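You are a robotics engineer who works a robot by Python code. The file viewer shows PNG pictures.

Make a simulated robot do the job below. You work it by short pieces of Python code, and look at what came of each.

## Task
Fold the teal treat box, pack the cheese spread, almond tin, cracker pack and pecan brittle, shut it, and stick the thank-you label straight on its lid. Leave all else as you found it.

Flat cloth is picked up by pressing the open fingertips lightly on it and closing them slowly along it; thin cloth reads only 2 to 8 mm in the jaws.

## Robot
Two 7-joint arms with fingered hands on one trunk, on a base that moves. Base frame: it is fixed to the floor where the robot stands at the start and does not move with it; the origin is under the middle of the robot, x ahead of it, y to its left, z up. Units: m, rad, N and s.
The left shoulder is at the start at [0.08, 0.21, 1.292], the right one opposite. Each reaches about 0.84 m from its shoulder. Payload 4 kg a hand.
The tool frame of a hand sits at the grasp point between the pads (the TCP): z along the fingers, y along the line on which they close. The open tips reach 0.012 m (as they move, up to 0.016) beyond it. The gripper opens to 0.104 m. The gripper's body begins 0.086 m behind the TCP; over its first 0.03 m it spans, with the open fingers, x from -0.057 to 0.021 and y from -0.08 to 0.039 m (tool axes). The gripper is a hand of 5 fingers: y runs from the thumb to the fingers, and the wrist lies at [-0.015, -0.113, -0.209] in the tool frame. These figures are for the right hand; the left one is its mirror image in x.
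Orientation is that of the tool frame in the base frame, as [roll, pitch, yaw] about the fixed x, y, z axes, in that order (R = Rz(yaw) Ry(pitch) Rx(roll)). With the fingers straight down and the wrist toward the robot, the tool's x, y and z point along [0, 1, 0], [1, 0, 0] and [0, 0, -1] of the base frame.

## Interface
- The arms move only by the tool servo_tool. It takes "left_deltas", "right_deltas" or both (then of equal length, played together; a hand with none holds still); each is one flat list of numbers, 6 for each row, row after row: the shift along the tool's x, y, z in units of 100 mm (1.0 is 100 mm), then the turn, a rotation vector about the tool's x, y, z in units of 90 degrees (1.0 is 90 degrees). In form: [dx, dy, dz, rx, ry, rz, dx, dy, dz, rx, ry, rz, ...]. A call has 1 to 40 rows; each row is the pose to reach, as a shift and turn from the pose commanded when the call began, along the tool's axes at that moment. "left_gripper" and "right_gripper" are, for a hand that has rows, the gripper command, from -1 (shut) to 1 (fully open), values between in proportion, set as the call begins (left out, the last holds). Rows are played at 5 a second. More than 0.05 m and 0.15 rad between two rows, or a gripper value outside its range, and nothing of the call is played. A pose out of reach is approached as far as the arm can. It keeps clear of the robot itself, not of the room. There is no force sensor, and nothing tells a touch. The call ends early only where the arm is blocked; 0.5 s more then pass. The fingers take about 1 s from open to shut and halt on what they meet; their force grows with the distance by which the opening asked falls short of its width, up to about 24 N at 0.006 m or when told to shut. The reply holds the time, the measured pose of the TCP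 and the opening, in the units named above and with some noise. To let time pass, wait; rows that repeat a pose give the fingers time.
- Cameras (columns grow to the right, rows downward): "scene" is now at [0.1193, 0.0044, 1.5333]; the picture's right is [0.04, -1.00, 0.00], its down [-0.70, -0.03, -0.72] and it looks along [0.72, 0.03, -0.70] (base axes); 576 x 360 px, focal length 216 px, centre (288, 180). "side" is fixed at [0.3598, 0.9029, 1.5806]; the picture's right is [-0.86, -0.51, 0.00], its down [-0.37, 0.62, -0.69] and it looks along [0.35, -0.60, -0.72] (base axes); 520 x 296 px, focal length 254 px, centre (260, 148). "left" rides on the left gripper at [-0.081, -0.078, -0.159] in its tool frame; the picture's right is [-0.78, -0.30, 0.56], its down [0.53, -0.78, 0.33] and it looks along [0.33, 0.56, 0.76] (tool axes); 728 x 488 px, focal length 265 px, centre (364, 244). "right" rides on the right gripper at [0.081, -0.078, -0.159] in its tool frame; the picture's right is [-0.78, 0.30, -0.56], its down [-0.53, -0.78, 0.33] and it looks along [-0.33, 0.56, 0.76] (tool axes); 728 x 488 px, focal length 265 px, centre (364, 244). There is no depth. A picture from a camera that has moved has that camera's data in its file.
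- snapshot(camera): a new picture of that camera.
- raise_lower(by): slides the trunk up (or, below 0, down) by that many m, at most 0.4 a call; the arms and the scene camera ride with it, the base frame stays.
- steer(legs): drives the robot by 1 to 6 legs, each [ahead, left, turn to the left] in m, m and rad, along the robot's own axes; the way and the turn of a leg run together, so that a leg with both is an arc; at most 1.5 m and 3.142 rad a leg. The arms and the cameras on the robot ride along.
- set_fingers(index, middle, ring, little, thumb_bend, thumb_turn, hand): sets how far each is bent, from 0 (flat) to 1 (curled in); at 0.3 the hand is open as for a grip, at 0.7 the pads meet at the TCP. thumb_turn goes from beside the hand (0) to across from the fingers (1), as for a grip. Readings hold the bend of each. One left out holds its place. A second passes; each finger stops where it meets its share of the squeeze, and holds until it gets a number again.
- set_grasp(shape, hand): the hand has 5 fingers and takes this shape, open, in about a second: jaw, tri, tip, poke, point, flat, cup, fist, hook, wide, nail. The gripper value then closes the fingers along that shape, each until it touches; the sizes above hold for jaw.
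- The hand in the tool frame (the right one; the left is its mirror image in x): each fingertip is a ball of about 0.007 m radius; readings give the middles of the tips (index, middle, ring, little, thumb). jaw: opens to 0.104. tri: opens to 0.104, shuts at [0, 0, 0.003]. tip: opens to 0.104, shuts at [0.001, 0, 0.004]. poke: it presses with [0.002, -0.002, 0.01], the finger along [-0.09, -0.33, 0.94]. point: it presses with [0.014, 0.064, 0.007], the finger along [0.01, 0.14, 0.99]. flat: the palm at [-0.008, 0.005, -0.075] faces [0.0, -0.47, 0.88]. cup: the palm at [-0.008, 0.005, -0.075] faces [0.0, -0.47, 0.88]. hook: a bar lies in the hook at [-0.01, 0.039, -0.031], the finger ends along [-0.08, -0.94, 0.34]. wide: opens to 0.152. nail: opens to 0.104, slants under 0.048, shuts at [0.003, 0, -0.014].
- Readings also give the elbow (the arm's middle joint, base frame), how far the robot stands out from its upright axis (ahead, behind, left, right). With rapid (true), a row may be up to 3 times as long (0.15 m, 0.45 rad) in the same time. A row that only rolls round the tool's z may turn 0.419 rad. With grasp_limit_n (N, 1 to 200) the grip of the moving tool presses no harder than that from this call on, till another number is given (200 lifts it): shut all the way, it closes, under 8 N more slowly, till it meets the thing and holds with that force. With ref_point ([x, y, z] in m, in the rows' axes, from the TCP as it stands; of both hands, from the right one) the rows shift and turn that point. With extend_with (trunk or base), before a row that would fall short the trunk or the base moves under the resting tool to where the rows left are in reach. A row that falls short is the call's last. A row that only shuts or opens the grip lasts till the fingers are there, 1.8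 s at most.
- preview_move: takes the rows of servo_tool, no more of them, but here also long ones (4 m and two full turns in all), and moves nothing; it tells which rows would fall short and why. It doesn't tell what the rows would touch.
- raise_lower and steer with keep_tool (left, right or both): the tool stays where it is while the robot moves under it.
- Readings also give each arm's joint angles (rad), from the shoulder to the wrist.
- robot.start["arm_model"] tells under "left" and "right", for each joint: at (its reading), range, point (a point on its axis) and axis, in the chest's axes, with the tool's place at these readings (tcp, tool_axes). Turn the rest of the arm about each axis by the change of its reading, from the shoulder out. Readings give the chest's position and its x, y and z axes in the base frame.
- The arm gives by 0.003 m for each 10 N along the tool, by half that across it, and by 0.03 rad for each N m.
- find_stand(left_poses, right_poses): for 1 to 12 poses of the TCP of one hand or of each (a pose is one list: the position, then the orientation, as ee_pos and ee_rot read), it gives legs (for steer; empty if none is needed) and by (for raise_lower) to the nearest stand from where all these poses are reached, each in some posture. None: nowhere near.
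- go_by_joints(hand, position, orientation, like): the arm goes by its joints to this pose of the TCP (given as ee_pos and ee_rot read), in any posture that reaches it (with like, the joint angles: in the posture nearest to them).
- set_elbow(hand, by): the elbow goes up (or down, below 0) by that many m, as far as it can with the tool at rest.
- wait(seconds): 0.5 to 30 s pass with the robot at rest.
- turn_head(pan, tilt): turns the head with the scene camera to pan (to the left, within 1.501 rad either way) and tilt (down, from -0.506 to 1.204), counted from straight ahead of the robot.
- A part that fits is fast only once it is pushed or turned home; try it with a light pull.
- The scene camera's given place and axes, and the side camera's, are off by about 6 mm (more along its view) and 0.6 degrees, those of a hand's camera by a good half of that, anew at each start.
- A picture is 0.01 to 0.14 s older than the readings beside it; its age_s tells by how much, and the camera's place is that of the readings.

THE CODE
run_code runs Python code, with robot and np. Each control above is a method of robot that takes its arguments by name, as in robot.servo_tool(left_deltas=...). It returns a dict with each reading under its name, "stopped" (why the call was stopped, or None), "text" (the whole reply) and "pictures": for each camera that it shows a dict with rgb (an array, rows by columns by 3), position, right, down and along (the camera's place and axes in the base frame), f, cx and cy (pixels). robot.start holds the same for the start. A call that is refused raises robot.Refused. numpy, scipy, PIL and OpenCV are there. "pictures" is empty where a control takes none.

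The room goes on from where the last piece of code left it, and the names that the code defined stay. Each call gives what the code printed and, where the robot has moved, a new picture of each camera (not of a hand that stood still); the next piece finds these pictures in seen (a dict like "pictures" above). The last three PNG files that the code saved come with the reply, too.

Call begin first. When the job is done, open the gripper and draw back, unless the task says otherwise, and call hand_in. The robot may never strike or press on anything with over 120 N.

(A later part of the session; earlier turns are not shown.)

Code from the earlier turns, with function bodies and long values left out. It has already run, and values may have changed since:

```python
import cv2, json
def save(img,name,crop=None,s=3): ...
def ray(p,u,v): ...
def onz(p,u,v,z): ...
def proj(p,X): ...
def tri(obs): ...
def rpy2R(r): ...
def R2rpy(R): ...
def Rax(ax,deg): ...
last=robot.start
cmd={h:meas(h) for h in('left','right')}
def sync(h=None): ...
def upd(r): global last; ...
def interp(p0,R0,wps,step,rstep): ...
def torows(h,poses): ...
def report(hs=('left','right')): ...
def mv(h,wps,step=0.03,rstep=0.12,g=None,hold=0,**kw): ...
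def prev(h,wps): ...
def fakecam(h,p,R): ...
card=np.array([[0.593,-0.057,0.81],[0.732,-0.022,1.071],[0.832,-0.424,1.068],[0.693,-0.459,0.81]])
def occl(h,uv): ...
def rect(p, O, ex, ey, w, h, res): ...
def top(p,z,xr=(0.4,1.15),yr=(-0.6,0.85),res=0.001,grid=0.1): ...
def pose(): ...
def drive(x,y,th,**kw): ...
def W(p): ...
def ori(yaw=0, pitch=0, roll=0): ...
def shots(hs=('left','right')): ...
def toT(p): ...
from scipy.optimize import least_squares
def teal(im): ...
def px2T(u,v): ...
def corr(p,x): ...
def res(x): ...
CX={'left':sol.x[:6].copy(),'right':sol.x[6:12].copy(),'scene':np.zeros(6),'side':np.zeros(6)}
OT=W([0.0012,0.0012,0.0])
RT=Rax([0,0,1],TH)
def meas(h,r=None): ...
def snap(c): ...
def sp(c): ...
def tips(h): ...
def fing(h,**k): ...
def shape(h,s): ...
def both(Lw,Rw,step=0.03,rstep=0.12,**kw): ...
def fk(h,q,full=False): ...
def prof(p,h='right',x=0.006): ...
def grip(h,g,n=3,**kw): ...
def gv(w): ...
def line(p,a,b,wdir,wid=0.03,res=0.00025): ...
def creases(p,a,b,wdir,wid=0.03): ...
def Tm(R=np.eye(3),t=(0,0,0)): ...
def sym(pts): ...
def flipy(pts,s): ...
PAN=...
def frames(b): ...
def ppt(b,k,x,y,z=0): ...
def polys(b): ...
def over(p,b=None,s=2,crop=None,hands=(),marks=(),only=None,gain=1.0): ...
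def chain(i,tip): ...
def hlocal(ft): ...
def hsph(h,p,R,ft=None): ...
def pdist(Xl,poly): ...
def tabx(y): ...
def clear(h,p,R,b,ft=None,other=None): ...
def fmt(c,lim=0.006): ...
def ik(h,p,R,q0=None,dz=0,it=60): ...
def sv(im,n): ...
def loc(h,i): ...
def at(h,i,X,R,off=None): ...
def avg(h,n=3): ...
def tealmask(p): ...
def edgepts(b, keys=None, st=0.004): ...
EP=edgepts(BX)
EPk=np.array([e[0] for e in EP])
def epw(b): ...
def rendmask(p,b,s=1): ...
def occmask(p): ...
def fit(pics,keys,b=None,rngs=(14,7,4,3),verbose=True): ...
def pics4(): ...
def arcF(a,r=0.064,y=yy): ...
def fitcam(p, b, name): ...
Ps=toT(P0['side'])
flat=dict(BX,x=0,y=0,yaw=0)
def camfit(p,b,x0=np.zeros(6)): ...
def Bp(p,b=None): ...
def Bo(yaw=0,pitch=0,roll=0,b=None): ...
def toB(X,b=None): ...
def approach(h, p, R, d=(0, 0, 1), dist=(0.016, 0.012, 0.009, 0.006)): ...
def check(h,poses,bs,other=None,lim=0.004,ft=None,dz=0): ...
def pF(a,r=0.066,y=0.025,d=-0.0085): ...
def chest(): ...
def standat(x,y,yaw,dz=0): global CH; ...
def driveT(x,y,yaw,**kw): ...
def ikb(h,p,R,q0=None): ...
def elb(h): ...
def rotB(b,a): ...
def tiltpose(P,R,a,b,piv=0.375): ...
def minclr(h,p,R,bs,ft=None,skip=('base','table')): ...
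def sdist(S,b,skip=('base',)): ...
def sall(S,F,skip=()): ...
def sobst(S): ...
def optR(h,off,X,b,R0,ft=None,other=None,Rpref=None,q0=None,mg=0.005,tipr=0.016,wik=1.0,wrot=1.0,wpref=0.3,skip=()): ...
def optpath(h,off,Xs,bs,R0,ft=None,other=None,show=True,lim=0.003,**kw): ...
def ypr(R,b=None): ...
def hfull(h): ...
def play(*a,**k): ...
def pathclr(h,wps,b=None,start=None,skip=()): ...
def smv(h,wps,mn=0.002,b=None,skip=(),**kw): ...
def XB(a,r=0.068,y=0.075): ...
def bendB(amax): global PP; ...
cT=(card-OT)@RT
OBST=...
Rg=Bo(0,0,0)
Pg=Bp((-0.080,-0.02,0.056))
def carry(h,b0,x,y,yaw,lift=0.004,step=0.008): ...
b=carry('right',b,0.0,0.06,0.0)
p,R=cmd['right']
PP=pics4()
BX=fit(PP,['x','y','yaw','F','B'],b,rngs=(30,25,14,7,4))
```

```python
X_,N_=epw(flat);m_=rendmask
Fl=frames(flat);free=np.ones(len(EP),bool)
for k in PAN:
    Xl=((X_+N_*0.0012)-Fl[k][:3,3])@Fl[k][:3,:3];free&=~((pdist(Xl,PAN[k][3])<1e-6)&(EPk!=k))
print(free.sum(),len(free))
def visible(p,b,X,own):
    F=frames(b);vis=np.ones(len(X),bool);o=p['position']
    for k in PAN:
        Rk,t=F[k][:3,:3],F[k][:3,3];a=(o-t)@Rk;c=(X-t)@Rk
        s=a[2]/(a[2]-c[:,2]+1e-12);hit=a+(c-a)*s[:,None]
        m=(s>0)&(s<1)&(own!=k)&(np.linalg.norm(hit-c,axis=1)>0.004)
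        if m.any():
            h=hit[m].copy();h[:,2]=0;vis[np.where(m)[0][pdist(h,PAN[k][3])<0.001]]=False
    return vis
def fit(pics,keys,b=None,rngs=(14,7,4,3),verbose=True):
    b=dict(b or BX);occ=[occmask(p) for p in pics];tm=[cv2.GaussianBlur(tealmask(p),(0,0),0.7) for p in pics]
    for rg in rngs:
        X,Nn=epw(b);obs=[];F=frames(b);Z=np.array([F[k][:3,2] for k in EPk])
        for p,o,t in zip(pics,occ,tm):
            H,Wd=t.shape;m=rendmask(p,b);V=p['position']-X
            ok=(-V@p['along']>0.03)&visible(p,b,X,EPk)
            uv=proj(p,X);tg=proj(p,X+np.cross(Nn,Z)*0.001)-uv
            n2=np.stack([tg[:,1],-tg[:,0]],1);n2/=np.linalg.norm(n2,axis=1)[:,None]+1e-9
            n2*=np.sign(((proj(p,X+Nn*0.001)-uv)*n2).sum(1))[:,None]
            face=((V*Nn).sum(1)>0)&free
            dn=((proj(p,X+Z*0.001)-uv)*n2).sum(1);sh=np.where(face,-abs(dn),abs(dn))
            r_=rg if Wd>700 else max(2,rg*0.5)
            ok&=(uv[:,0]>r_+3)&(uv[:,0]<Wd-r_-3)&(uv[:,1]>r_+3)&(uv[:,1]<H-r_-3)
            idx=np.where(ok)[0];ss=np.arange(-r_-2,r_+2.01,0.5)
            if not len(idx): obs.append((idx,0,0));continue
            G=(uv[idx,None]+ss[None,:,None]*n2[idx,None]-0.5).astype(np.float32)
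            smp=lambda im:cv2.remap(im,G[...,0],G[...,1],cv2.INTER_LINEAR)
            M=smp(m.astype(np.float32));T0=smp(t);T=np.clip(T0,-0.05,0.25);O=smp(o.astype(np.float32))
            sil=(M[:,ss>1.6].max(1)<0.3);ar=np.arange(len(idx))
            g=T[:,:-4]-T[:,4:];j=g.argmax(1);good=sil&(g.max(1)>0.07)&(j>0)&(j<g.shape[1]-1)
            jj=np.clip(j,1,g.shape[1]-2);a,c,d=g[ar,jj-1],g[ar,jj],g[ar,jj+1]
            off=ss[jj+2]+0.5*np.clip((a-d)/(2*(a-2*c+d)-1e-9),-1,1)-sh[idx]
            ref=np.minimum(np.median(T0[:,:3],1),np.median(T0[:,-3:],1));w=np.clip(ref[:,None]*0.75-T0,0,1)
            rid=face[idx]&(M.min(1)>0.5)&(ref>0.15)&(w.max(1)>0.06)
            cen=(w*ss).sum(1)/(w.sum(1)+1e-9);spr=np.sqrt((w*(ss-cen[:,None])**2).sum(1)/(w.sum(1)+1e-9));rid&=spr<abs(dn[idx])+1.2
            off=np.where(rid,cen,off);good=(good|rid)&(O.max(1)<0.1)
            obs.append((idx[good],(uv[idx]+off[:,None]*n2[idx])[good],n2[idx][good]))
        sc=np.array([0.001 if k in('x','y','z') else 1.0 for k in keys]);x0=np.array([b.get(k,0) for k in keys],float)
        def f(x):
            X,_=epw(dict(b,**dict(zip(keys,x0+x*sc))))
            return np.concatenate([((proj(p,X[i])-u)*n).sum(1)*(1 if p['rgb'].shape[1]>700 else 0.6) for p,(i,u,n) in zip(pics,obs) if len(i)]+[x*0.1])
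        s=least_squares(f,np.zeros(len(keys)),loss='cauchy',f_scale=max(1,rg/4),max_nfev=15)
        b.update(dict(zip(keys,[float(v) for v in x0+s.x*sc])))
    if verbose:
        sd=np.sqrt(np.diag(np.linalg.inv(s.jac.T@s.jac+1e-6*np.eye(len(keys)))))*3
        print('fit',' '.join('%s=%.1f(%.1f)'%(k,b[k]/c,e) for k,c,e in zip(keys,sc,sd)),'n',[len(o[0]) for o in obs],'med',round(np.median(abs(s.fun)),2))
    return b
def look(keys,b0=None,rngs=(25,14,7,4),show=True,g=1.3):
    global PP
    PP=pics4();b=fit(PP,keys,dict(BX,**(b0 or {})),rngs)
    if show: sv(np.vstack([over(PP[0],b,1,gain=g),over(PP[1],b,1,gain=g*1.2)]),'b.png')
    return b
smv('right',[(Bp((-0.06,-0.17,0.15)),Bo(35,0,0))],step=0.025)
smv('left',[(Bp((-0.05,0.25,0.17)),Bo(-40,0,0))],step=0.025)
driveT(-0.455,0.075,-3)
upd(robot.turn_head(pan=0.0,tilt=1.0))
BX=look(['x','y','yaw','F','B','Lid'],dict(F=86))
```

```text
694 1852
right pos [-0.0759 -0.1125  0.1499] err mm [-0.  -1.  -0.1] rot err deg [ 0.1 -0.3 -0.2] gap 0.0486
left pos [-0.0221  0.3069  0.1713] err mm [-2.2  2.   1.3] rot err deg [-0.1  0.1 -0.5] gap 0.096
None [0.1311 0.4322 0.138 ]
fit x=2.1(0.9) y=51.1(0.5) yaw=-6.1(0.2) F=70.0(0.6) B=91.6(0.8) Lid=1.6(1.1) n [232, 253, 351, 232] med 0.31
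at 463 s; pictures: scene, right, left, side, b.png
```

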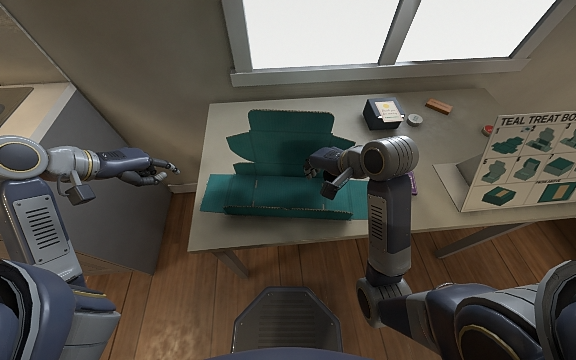

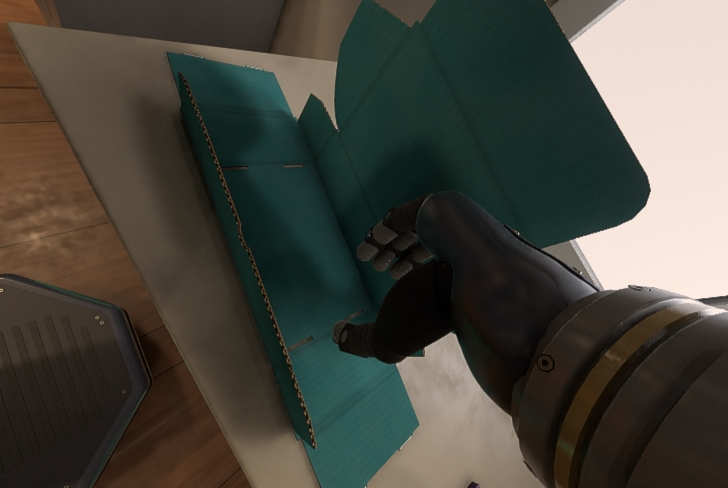

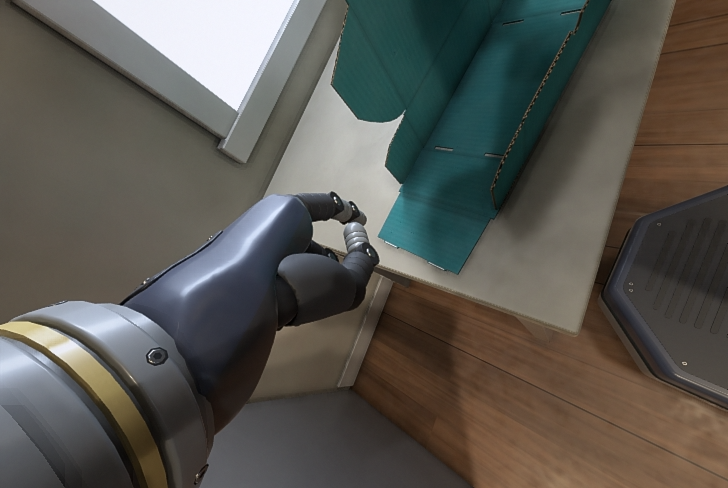

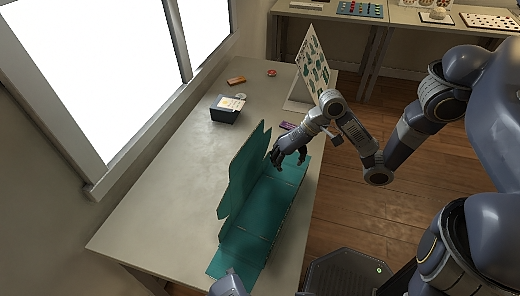

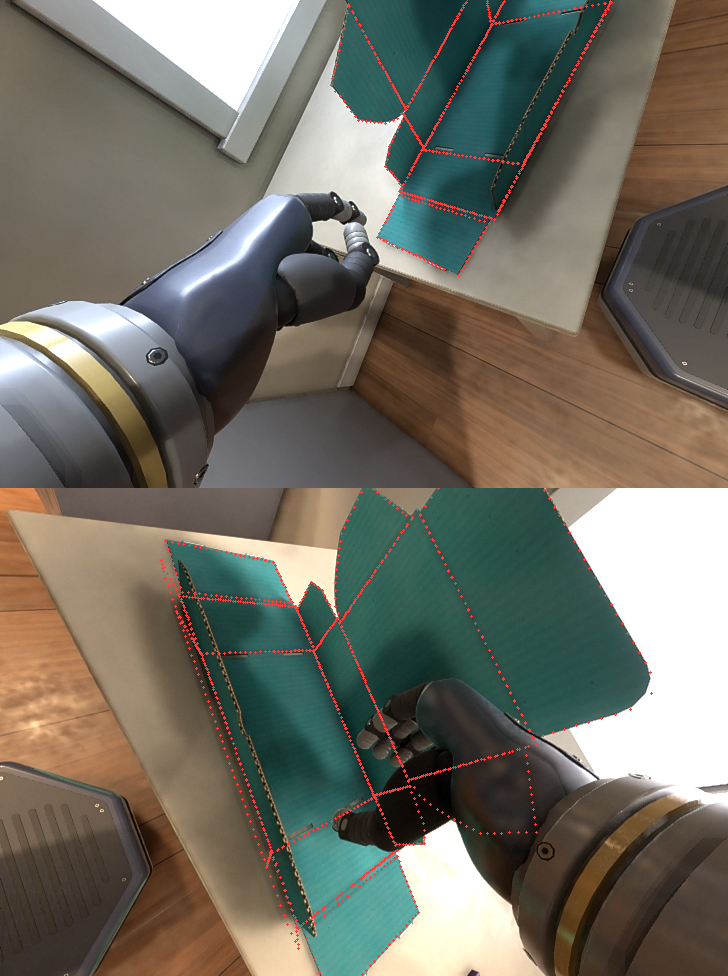

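```python
def look(keys,b0=None,rngs=(9,6,4),show=True,g=1.3,pose=(14,7),new=True):
    global PP
    if new: PP=pics4()
    b=dict(BX,**(b0 or {}))
    if pose: b=fit(PP,['x','y','yaw'],b,pose,False)
    b=fit(PP,['x','y','yaw']+list(keys),b,rngs)
    if show: sv(np.vstack([over(PP[0],b,1,gain=g),over(PP[1],b,1,gain=g*1.2)]),'b.png')
    return b
BX=look(['F','B','Lid'],dict(F=86),new=False)
```

```text
fit x=2.1(0.2) y=51.2(0.4) yaw=-6.3(0.1) F=84.9(0.3) B=91.8(0.7) Lid=1.2(1.0) n [353, 502, 491, 462] med 0.36
at 463 s; pictures: b.png
```

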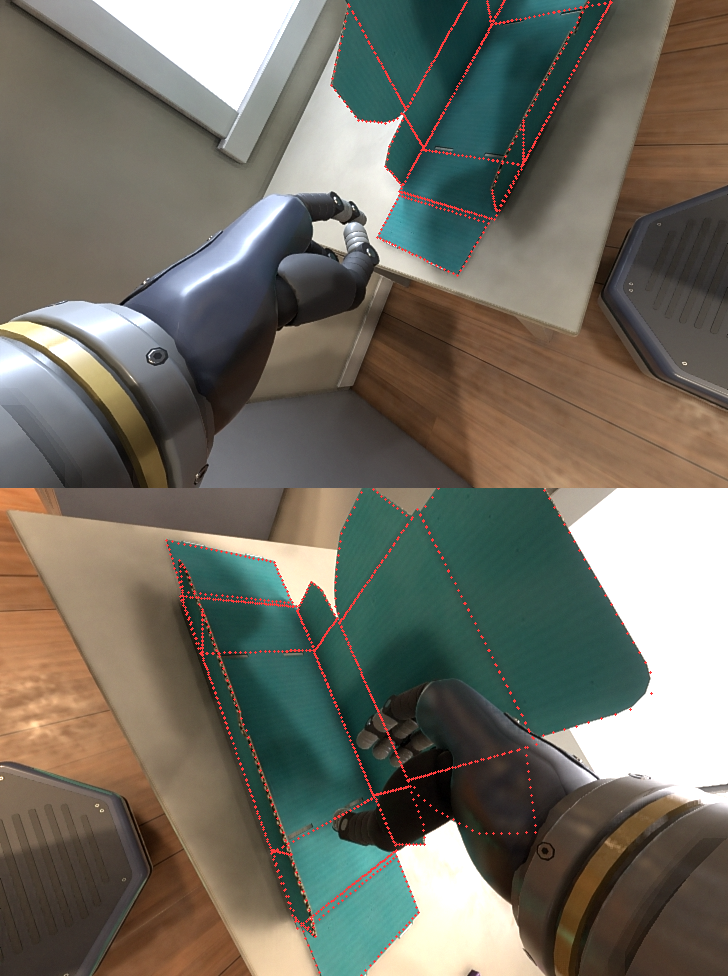

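```python
shape('right','tri');upd(robot.wait(seconds=2))
fttri=np.array(last['right_fingertips']);print(fttri[[0,1,4]])
for yw in (75,82,90):
  for x in (0.0,0.006):
    print(yw,x,fmt(clear('right',Bp((x,0.0,0.0125)),Bo(yw,0,0),dict(BX,F=127)),0.008))
RRh=Bo(85,0,0);PRh=Bp((0.002,0.0,0.0125))
R1=Bo(-25,35,0)
def pF(a,r=0.066,y=-0.025,d=-0.0085): return ppt(dict(BX,F=a),'F',r,y,d)
As=[80,100,115,127]
check('left',[at('left',0,pF(a),R1) for a in As],[dict(BX,F=max(a,85)) for a in As],hsph('right',PRh,RRh))
print(ikb('right',PRh,RRh)[1:])
```

```text
[[ 0.0092  0.0582  0.0032]
 [-0.0097  0.0594  0.0042]
 [ 0.     -0.0598  0.0009]]
75 0.0 base/middle3:-1 base/index3:0 table/middle3:1 base/thumb3:2 table/index3:2 F/thumb2:2 F/thumb1:3 table/thumb3:4
75 0.006 base/middle3:-1 base/index3:0 table/middle3:1 base/thumb3:2 table/index3:2 table/thumb3:4 Lid/palm:7
82 0.0 base/middle3:-1 base/index3:0 table/middle3:1 base/thumb3:2 table/index3:2 table/thumb3:4
82 0.006 base/middle3:-1 base/index3:0 table/middle3:1 base/thumb3:2 table/index3:2 table/thumb3:4 Lid/palm:7
90 0.0 base/middle3:-1 base/index3:0 table/middle3:1 base/thumb3:2 table/index3:2 Lid/wrist:2 DR/wrist:2 T/wrist:3 table/thumb3:4
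90 0.006 Lid/wrist:-4 DR/wrist:-4 T/wrist:-3 base/middle3:-1 base/index3:0 table/middle3:1 base/thumb3:2 table/index3:2 table/thumb3:4 Lid/palm:7
  [-0.136  0.06   0.029] ik 0.000/0.31 
  [-0.113  0.06   0.032] ik 0.000/0.44 F/index3:0
  [-0.096  0.06   0.029] ik 0.000/0.53 F/index3:0
  [-0.083  0.06   0.023] ik 0.000/0.58 F/index3:0 other index1/index3:29
(np.float64(2.0743113673733366e-06), np.float64(0.5415714565084926))
at 466 s; pictures: scene, right, side
```

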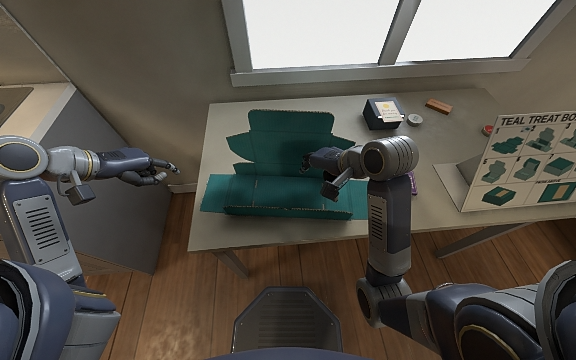

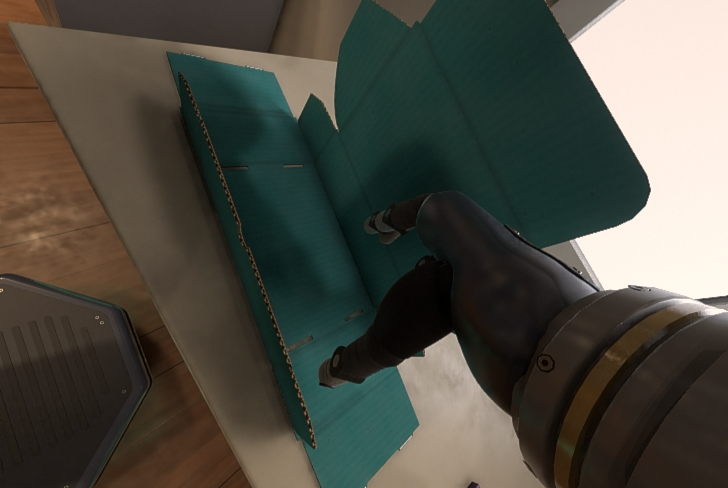

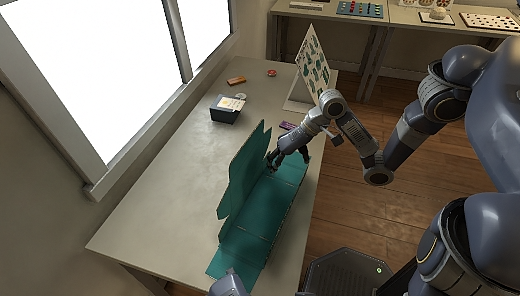

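```python
RRh=Bo(80,0,0);PRh=Bp((0.0,0.0,0.0125))
smv('right',[(Bp((-0.03,-0.05,0.15)),RRh),(PRh+[0,0,0.12],RRh),(PRh+[0,0,0.025],RRh)],step=0.02,quiet=True)
approach('right',PRh,RRh,dist=(0.012,0.009,0.006))
mv('right',[(PRh-[0,0,0.006],RRh)],step=0.004)
R1=Bo(-35,35,0)
p0=at('left',0,pF(85)+[-0.025,0,0],R1)
wp=[(p0[0]+[0.02,0.14,0.11],R1),(p0[0]+[0,0.03,0.05],R1),p0]
smv('left',wp,step=0.02);print(last['left_joint angles'])
def bendF(amax):
    mv('left',[at('left',0,pF(a),R1) for a in (85,95,105,115,amax)],step=0.006,hold=2,quiet=True)
    b=look(['F'],dict(F=amax-4),show=False)
    mv('left',[at('left',0,pF(a),R1) for a in (110,95,80)]+[p0],step=0.006,quiet=True)
    return look(['F','B'],dict(b,F=90))
BX=bendF(124)
```

```text
right bias mm [-0.2  0.4  0.5] sd [0.4 0.3 0.4]
right pos [0.0028 0.0512 0.0131] err mm [0.7 0.  6.6] rot err deg [ 0.9 -0.7 -0.1] gap 0.0965
left pos [-0.1398  0.1283  0.0305] err mm [-1.4 -2.2 -0. ] rot err deg [-0.  -0.  -0.1] gap 0.096
[1.246, -0.892, -0.279, 1.988, 1.025, -1.487, -2.011]
fit x=3.1(0.2) y=49.5(0.6) yaw=-6.2(0.1) F=123.0(0.5) n [338, 266, 303, 320] med 0.47
fit x=2.0(0.3) y=50.2(0.7) yaw=-6.2(0.1) F=92.1(0.3) B=91.4(0.2) n [290, 338, 371, 404] med 0.32
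at 487 s; pictures: scene, right, left, side, b.png
```

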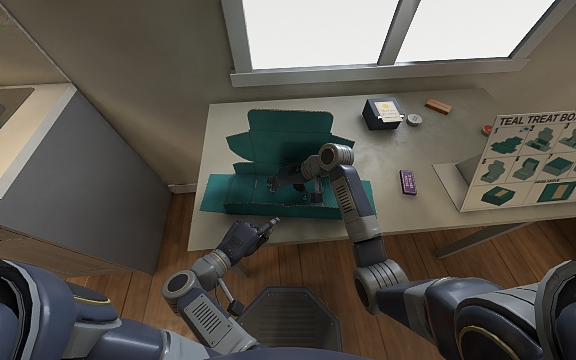

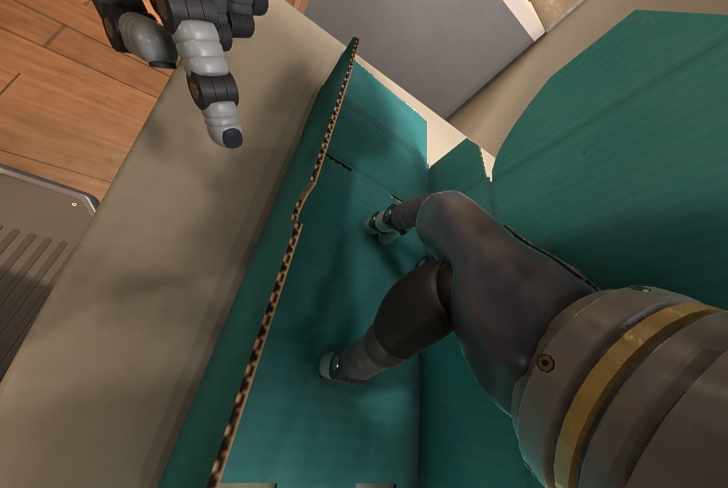

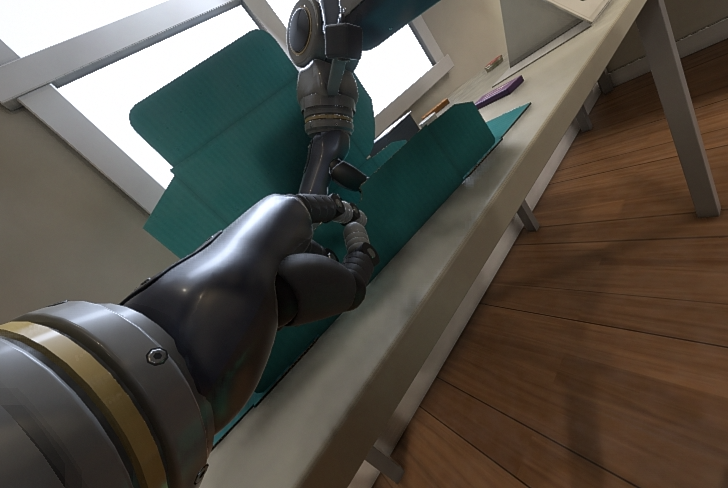

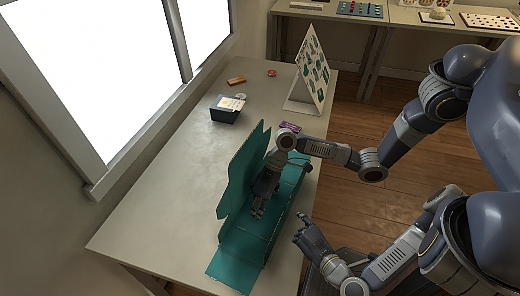

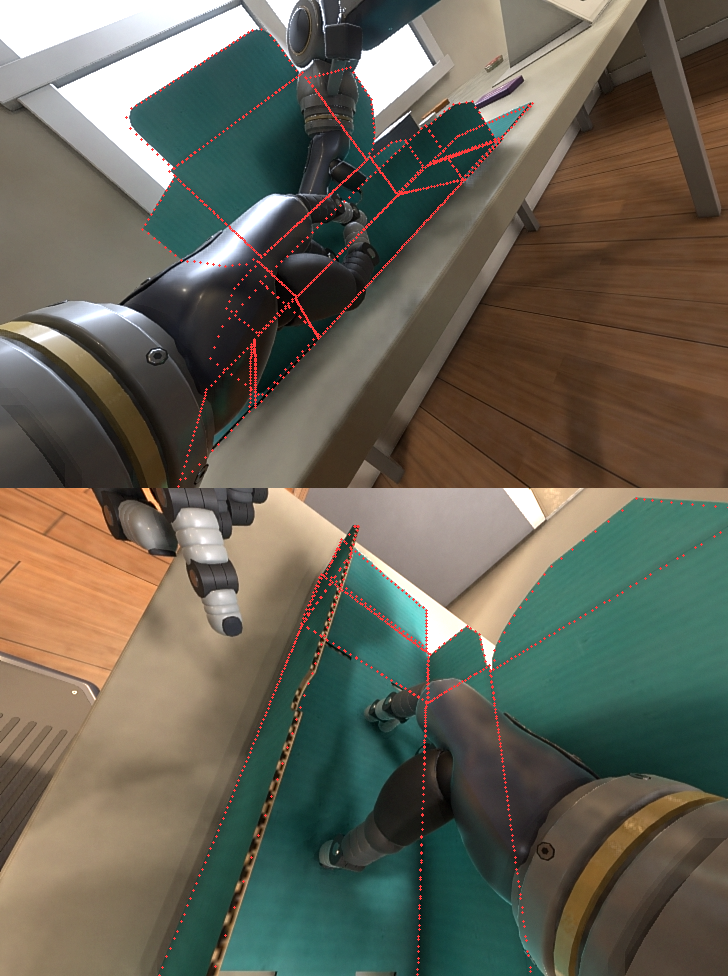

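```python
FS={'FL':1,'BR':1,'FR':-1,'BL':-1}
def flapX(k,a,r=0.06,hh=0.035,d=-0.0085,b=None): return ppt(dict(b or BX,**{k:a}),k,r,FS[k]*hh,d)
As=[-12,0,20,40,60,80,100,115,128]
print(last['left_joint angles'])
path=optpath('left',loc('left',0),[flapX('FL',a) for a in As],[dict(BX,FL=max(a,0)) for a in As],Bo(-40,25,0),other=hfull('right'),wrot=1.5,mg=0.006)
```

```text
[1.255, -0.885, -0.283, 1.983, 1.021, -1.492, -2.009]
[-0.096  0.174  0.037] ypr [-40, 25, 0] lim 0.34 c0.0 
[-0.084  0.177  0.036] ypr [-40, 25, 0] lim 0.37 c0.0 FL/index3:0
[-0.063  0.176  0.036] ypr [-40, 25, 0] lim 0.44 c0.0 FL/index3:0
[-0.043  0.168  0.035] ypr [-40, 25, 0] lim 0.51 c0.0 FL/index3:0
[-0.027  0.154  0.034] ypr [-40, 25, 0] lim 0.58 c0.0 FL/index3:0
[-0.018  0.136  0.034] ypr [-40, 25, 0] lim 0.65 c0.0 FL/index3:0
[-0.015  0.115  0.034] ypr [-40, 25, 0] lim 0.71 c0.0 FL/index3:0
[-0.017  0.099  0.034] ypr [-40, 25, 0] lim 0.74 c0.0 FL/index3:0 other index3/index3:34
[-0.023  0.087  0.034] ypr [-49, 25, 0] lim 0.64 c0.1 FL/index3:0 FL/index2:3 other index3/index3:27
at 487 s; pictures: none, as the robot has not moved
```

```python
def flap_path(h,k,As,yaws,pitch=25,roll=0,r=0.06,hh=0.035):
    return [at(h,0,flapX(k,a,r,hh),Bo(y,pitch,roll)) for a,y in zip(As,yaws)]
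As=[-14,0,20,40,60,80,100,112,123];Ys=[-35,-35,-40,-45,-52,-60,-68,-73,-78]
path=flap_path('left','FL',As,Ys)
check('left',path,[dict(BX,FL=max(a,0)) for a in As],hfull('right'))
smv('left',[(cmd['left'][0]+[-0.005,0.1,0.0],Bo(-35,30,0)),path[0]],step=0.02)
mv('left',path[1:],step=0.007,hold=2)
b=look(['F','FL'],dict(FL=120),show=False)
mv('left',path[::-1][1:5],step=0.007)
BX=look(['F','FL'],dict(b,FL=90,F=91))
```

```text
[-0.135  0.218  0.01 ] ik 0.000/0.55 
  [-0.121  0.222  0.01 ] ik 0.000/0.65 FL/index3:0
  [-0.096  0.224  0.009] ik 0.000/0.60 FL/index3:0
  [-0.072  0.219  0.008] ik 0.000/0.52 FL/index3:0
  [-0.05   0.208  0.008] ik 0.000/0.42 FL/index3:0
  [-0.033  0.192  0.007] ik 0.000/0.36 FL/index3:0
  [-0.022  0.173  0.007] ik 0.000/0.36 FL/index3:0
  [-0.018  0.161  0.007] ik 0.000/0.41 FL/index3:0 other index3/index3:37
  [-0.017  0.15   0.007] ik 0.000/0.50 FL/index3:0 other index3/index3:29
left pos [-0.1077  0.2804  0.0114] err mm [ 1.1 -0.9  1.1] rot err deg [ 0.2 -0.1 -0.2] gap 0.0
left pos [-0.0004  0.1993  0.0081] err mm [-1.6 -1.4  0.7] rot err deg [0.1 0.3 0.1] gap 0.0958
fit x=3.4(0.2) y=52.1(0.9) yaw=-6.2(0.1) F=88.9(0.2) FL=134.5(6.4) n [320, 282, 344, 348] med 0.45
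left pos [-0.0253  0.2618  0.0084] err mm [-0.  -0.5  0.7] rot err deg [ 0.5  0.2 -0.1] gap 0.0958
fit x=3.0(0.3) y=50.9(0.7) yaw=-6.2(0.1) F=88.6(0.3) FL=88.5(2.9) n [308, 287, 358, 356] med 0.38
at 502 s; pictures: scene, left, side, b.png
```

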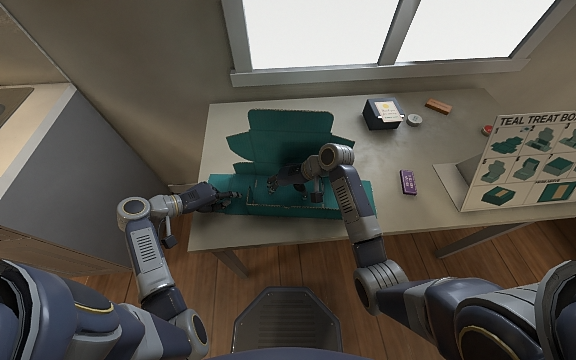

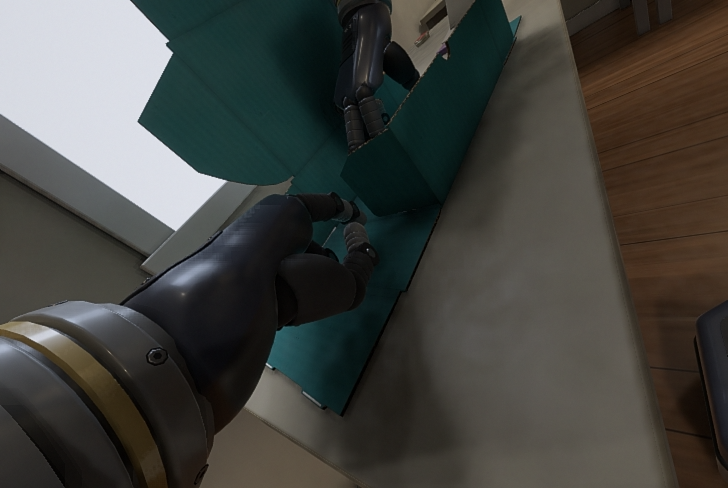

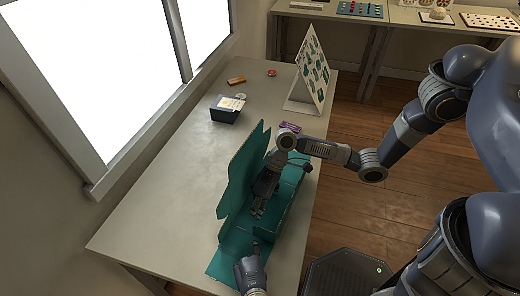

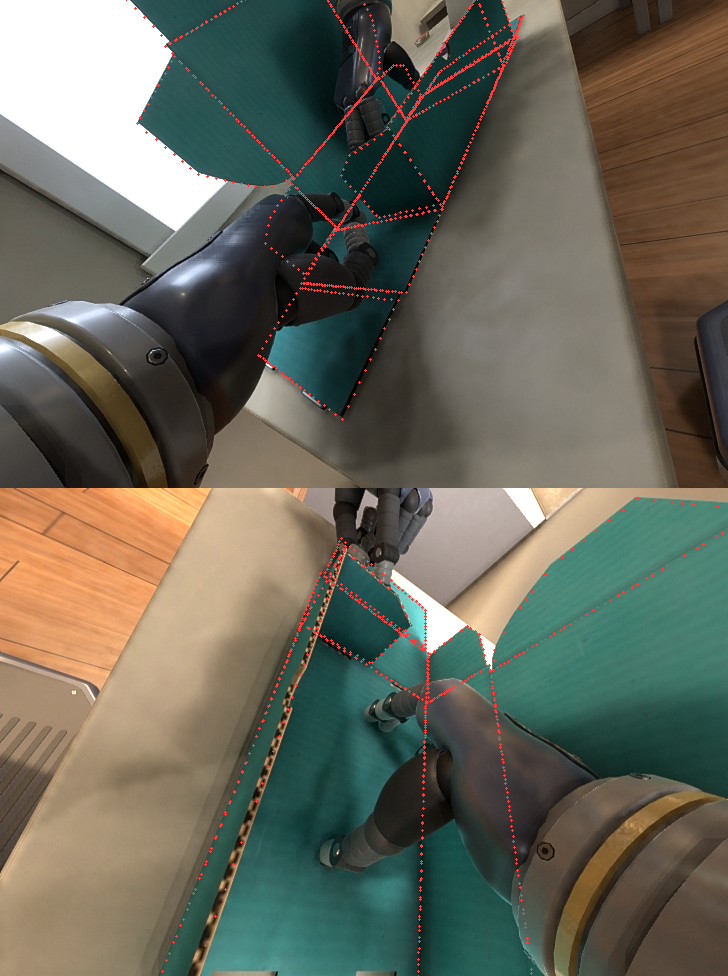

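```python
As=[-14,0,20,40,60,80,100,112,124]
Xs=[Bp((0.03,0.225,0.04)),Bp((0.10,0.21,0.04))]+[flapX('BL',a,hh=0.04) for a in As]
bs=[BX,BX]+[dict(BX,BL=max(a,0)) for a in As]
path=optpath('left',loc('left',0),Xs,bs,Bo(-85,25,0),other=hfull('right'),wrot=1.5,mg=0.005)
```

```text
[0.03  0.225 0.04 ] ypr [-84, 24, 0] lim 0.30 c0.0 
[0.1  0.21 0.04] ypr [-80, 21, 4] lim 0.30 c0.1 
[0.098 0.173 0.042] ypr [-80, 21, 4] lim 0.50 c0.0 
[0.084 0.177 0.041] ypr [-82, 21, -1] lim 0.36 c0.0 BL/index3:0 BL/index2:0
[0.063 0.176 0.041] ypr [-82, 21, -1] lim 0.42 c0.0 BL/index3:0
[0.043 0.168 0.04 ] ypr [-82, 21, -1] lim 0.42 c0.0 BL/index3:0
[0.028 0.154 0.04 ] ypr [-82, 21, -1] lim 0.42 c0.0 BL/index3:0
[0.018 0.136 0.04 ] ypr [-82, 21, -1] lim 0.45 c0.0 BL/index3:0
[0.015 0.115 0.039] ypr [-82, 21, -1] lim 0.50 c0.0 BL/index3:0 other middle2/index3:40
[0.017 0.102 0.04 ] ypr [-82, 21, -1] lim 0.52 c0.0 BL/index3:0 other middle2/index3:27
[0.021 0.09  0.04 ] ypr [-82, 21, -1] lim 0.55 c0.0 BL/index3:0 other middle2/index3:15
at 502 s; pictures: none, as the robot has not moved
```

```python
smv('left',[(cmd['left'][0]+[0.0,0.03,0.005],Bo(-70,23,0))]+path[:3],step=0.015)
mv('left',path[3:],step=0.007,hold=2)
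b=look(['B','BL'],dict(BL=120),show=False)
mv('left',path[::-1][1:5],step=0.007)
BX=look(['F','FL','B','BL'],dict(b,BL=90,B=90))
```

```text
left pos [0.1298 0.2714 0.0212] err mm [-0.1 -1.   1.1] rot err deg [0.2 0.2 0. ] gap 0.0958
left pos [0.0453 0.197  0.0173] err mm [-0.7 -0.6  0.7] rot err deg [ 0.1 -0.2  0.2] gap 0.0001
fit x=3.0(0.2) y=50.7(0.7) yaw=-6.2(0.1) B=89.6(0.2) BL=123.1(3.2) n [237, 271, 382, 299] med 0.46
left pos [0.0591 0.26   0.0169] err mm [-0.5 -0.5  0. ] rot err deg [ 0.  -0.2  0.1] gap 0.0961
fit x=3.1(0.2) y=50.4(0.3) yaw=-6.2(0.1) F=89.1(0.4) FL=87.0(2.4) B=88.1(0.2) BL=88.3(2.2) n [314, 282, 386, 382] med 0.51
at 518 s; pictures: scene, right, left, side, b.png
```

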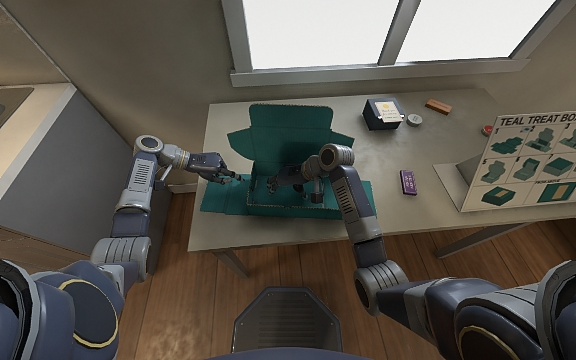

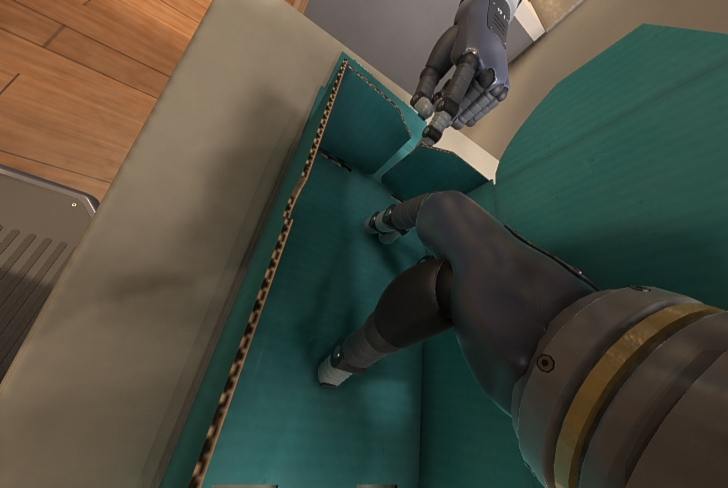

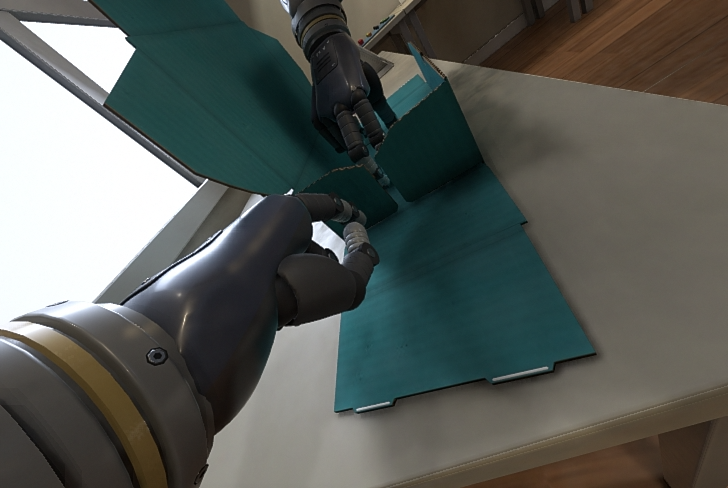

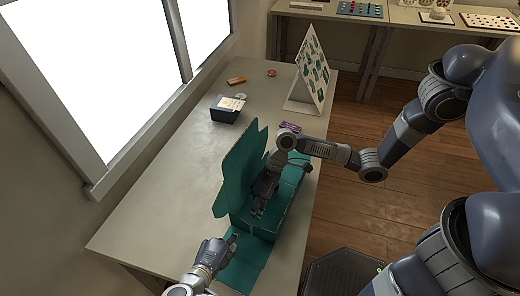

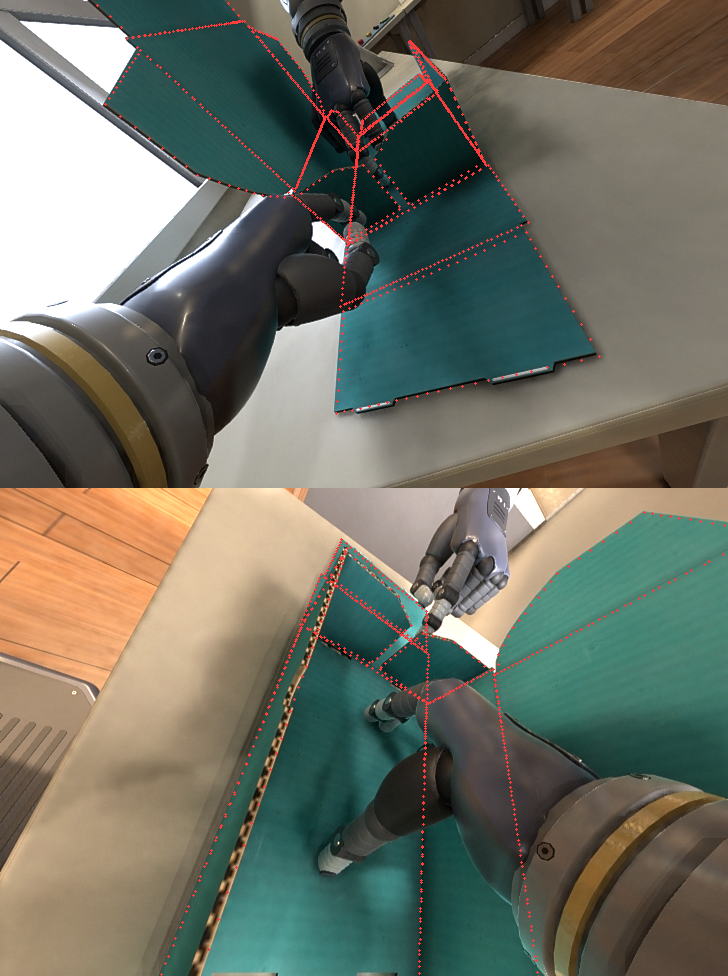

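```python
p,R=cmd['left'];smv('left',[(p+[0,0.03,0.0],R),(Bp((-0.01,0.27,0.14)),Bo(-75,5,0))],step=0.02,quiet=True)
p,R=cmd['right'];mv('right',[(p+[0,0,0.02],R)],step=0.008,quiet=True)
smv('right',[(p+[-0.005,0,0.11],R),(Bp((-0.10,-0.20,0.13)),Bo(45,15,0))],step=0.02,quiet=True)
shape('left','tri');shape('right','point');upd(robot.wait(seconds=2))
def hold(h,x=0.0,y=0.0,yaw=80,depth=0.006,z=0.0125):
    R=Bo(yaw if h=='right' else -yaw,0,0);P=Bp((x,y,z))
    smv(h,[(P+[0,0,0.115],R),(P+[0,0,0.025],R)],step=0.02,quiet=True)
    approach(h,P,R,dist=(0.012,0.009,0.006))
    mv(h,[(P-[0,0,depth],R)],step=0.004)
def unhold(h,up=0.115):
    p,R=cmd[h];mv(h,[(p+[0,0,0.02],R)],step=0.008,quiet=True);smv(h,[(p+[0,0,up+0.006],R)],step=0.02,quiet=True,mn=-0.002)
BX=look(['F','FL','B','BL'],show=False)
hold('left')
As=[-14,0,20,40,60,80,100,112,125];Ys=[35,35,40,45,52,60,68,73,78]
path=flap_path('right','FR',As,Ys)
check('right',path,[dict(BX,FR=max(a,0)) for a in As],hfull('left'))
prev('right',path)
```

```text
fit x=3.7(0.3) y=50.6(0.4) yaw=-6.1(0.1) F=88.3(0.5) FL=90.8(2.4) B=88.0(0.2) BL=88.5(1.7) n [517, 522, 569, 482] med 0.44
left bias mm [ 1.2 -1.6  0.6] sd [0.1 0.2 0.2]
left pos [0.0035 0.0504 0.0117] err mm [-0.2 -0.2  5.2] rot err deg [-0.9 -0.6  0.1] gap 0.0951
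  [-0.138 -0.217  0.009] ik 0.000/0.60 
  [-0.124 -0.22   0.009] ik 0.000/0.64 FR/index3:0
  [-0.099 -0.223  0.01 ] ik 0.000/0.71 FR/index3:0
  [-0.075 -0.218  0.011] ik 0.000/0.72 FR/index3:0
  [-0.053 -0.207  0.011] ik 0.000/0.59 FR/index3:0
  [-0.036 -0.191  0.011] ik 0.000/0.40 FR/index3:0
  [-0.025 -0.172  0.011] ik 0.000/0.32 FR/index3:0
  [-0.022 -0.16   0.011] ik 0.000/0.32 FR/index3:0 other index3/index3:38
  [-0.022 -0.147  0.011] ik 0.000/0.33 FR/index3:0 other index2/index3:29
every row is in reach
right fingertips at the last pose, as now bent (base frame): [[0.568, 0.4, 0.838], [0.582, 0.311, 0.859], [0.596, 0.305, 0.864], [0.608, 0.301, 0.867], [0.559, 0.361, 0.848]]
at 539 s; pictures: scene, right, left, side
```

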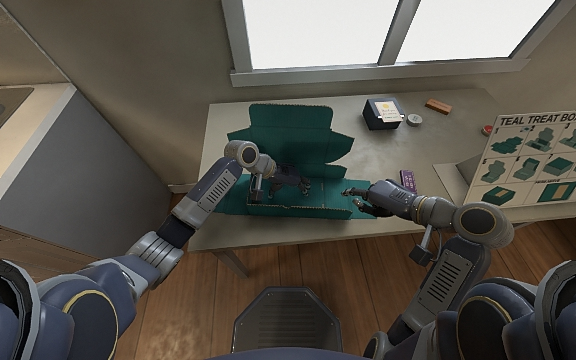

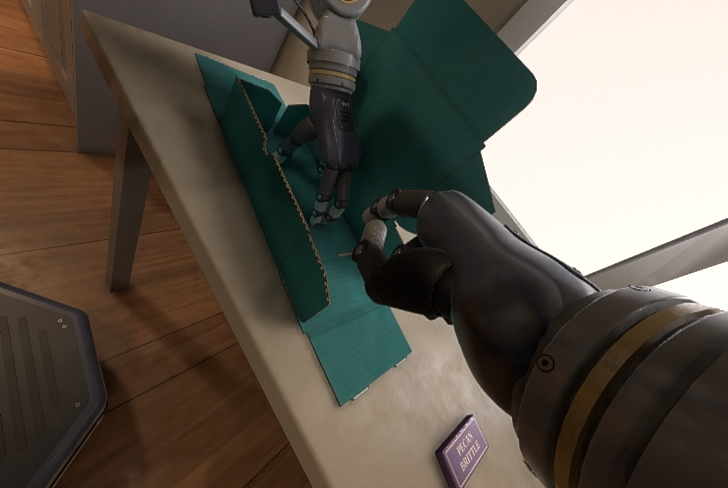

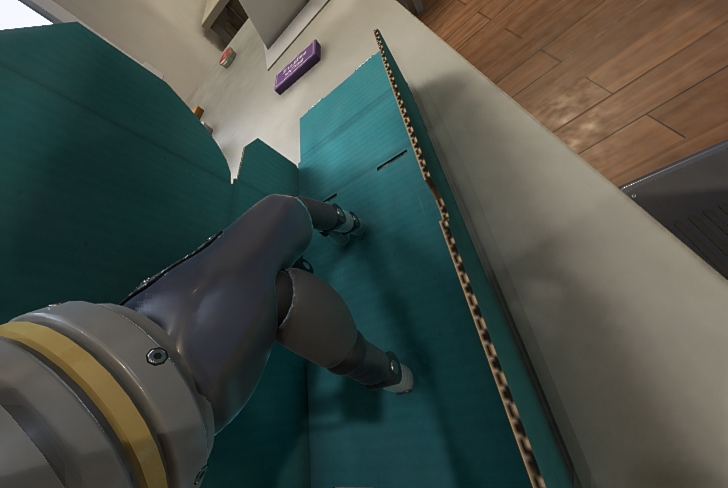

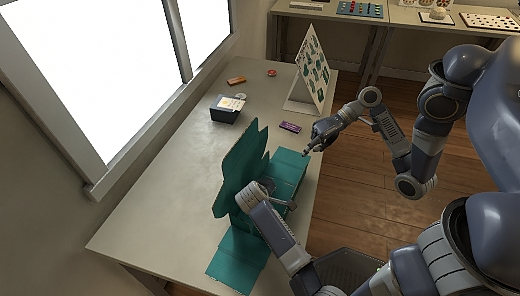

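```python
smv('right',[(path[0][0]+[0,-0.01,0.10],path[0][1]),path[0]],step=0.015)
mv('right',path[1:],step=0.007,hold=2)
mv('right',path[::-1][1:5],step=0.007)
BX=look(['F','FR'],dict(FR=90))
print(last['right_joint angles'])
As=[-14,0,20,40,60,80,100,112,125]
Xs=[Bp((0.03,-0.225,0.04)),Bp((0.10,-0.21,0.04))]+[flapX('BR',a,hh=0.04) for a in As]
bs=[BX,BX]+[dict(BX,BR=max(a,0)) for a in As]
path=optpath('right',loc('right',0),Xs,bs,Bo(82,21,0),other=hfull('left'),wrot=1.5,mg=0.005)
```

```text
right pos [-0.1567 -0.1508  0.0084] err mm [-0.1 -0.7 -0.6] rot err deg [-0.1  0.2 -0. ] gap 0.0961
right pos [-0.0335 -0.0947  0.0106] err mm [-0.1 -1.2 -0.6] rot err deg [0.1 0.4 0. ] gap 0.0
right pos [-0.0717 -0.1517  0.0095] err mm [-0.3 -2.1 -1.5] rot err deg [-0.   0.4 -0.1] gap 0.0
fit x=2.8(0.2) y=50.2(0.5) yaw=-6.3(0.1) F=87.1(0.3) FR=86.1(2.8) n [278, 337, 383, 360] med 0.46
[0.18, -0.105, 0.426, 1.691, 1.119, -1.485, -1.494]
[ 0.03  -0.225  0.04 ] ypr [73, 20, -9] lim 0.29 c0.3 
[ 0.1  -0.21  0.04] ypr [73, 20, -9] lim 0.45 c0.0 
[ 0.101 -0.173  0.04 ] ypr [73, 20, -9] lim 0.52 c0.0 
[ 0.086 -0.177  0.041] ypr [77, 16, 5] lim 0.35 c0.4 BR/index3:0 BR/index2:0
[ 0.065 -0.176  0.041] ypr [77, 16, 5] lim 0.34 c0.0 BR/index3:0
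[ 0.046 -0.168  0.042] ypr [77, 16, 5] lim 0.33 c0.0 BR/index3:0
[ 0.03  -0.154  0.043] ypr [77, 16, 5] lim 0.34 c0.0 BR/index3:0
[ 0.02  -0.136  0.043] ypr [77, 16, 5] lim 0.37 c0.0 BR/index3:0
[ 0.017 -0.115  0.043] ypr [77, 16, 5] lim 0.41 c0.0 BR/index3:0 other middle2/index3:39
[ 0.019 -0.102  0.043] ypr [77, 16, 5] lim 0.45 c0.0 BR/index3:0 other middle2/index3:27
[ 0.024 -0.09   0.043] ypr [77, 18, 6] lim 0.49 c0.0 BR/index3:0 other middle2/index3:14
at 554 s; pictures: scene, right, left, side, b.png
```

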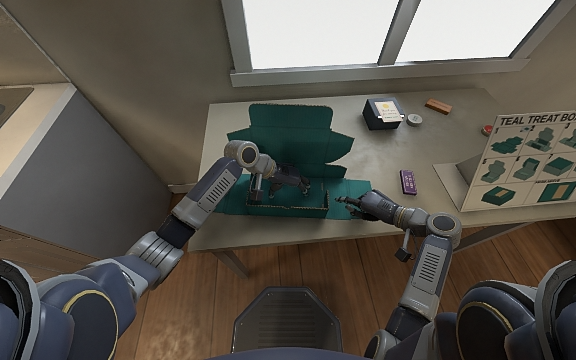

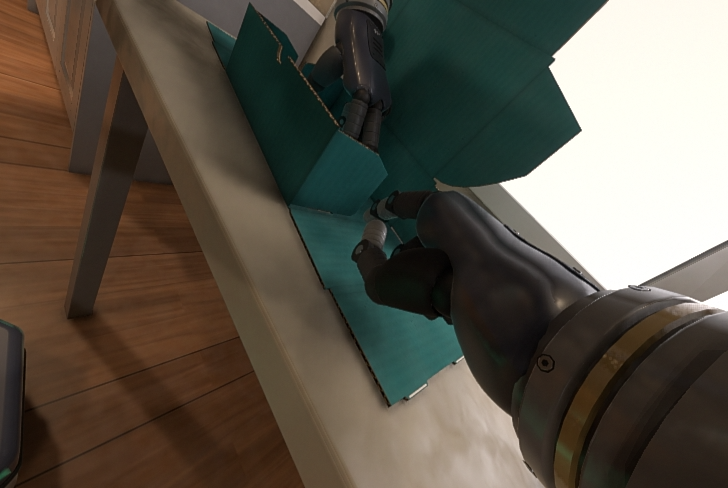

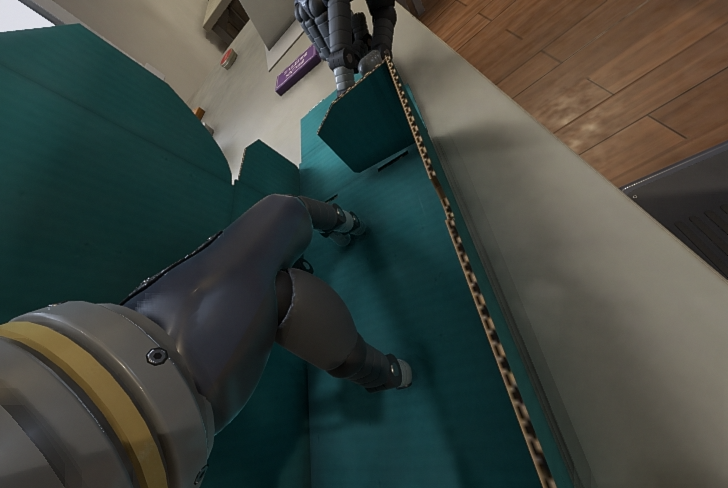

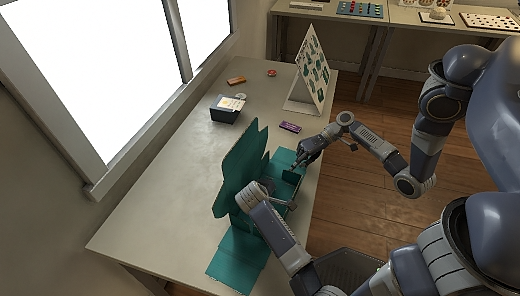

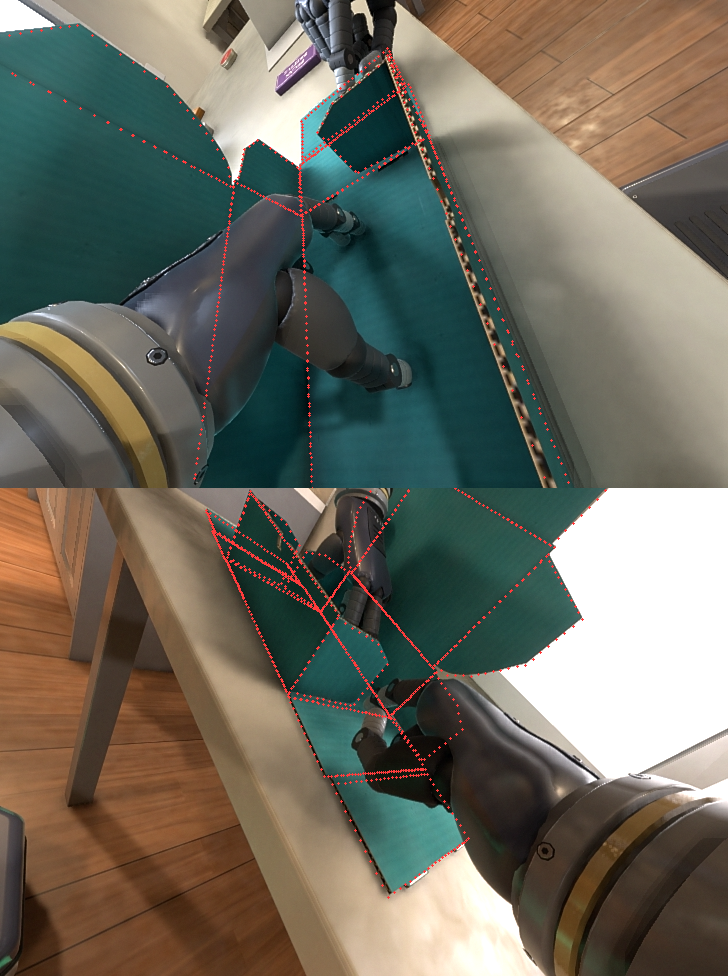

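```python
Rb=Bo(76,19,0)
path=[at('right',0,X,Rb) for X in Xs]
smv('right',[(cmd['right'][0]+[0.0,-0.03,0.005],Bo(65,22,0))]+path[:3],step=0.015)
mv('right',path[3:],step=0.007,hold=2)
mv('right',path[::-1][1:5],step=0.007)
smv('right',[(cmd['right'][0]+[0.0,-0.03,0.0],Rb),(Bp((-0.02,-0.25,0.11)),Bo(60,0,0))],step=0.02)
BX=look(['F','FR','B','BR','Lid','DR','DL'],dict(BR=88))
```

```text
right pos [ 0.0775 -0.1935  0.0185] err mm [ 0.7  0.3 -0.8] rot err deg [-0.2  0.2 -0.1] gap 0.0
right pos [ 0.0094 -0.1015  0.0206] err mm [-0.3  0.8 -1.4] rot err deg [0.1 0.2 0. ] gap 0.0
right pos [ 0.0095 -0.1681  0.0212] err mm [ 0.6 -0.7 -0.5] rot err deg [0.1 0.2 0. ] gap 0.0
right pos [-0.0434 -0.1968  0.1091] err mm [ 0.9 -0.7 -0.9] rot err deg [ 0.1 -0.1 -0. ] gap 0.0
fit x=2.9(0.2) y=50.4(0.4) yaw=-6.0(0.1) F=87.1(0.3) FR=86.8(2.2) B=88.7(1.0) BR=84.1(1.0) Lid=-0.2(1.4) DR=1.6(1.0) DL=1.1(3.4) n [285, 348, 415, 432] med 0.39
at 571 s; pictures: scene, right, side, b.png
```

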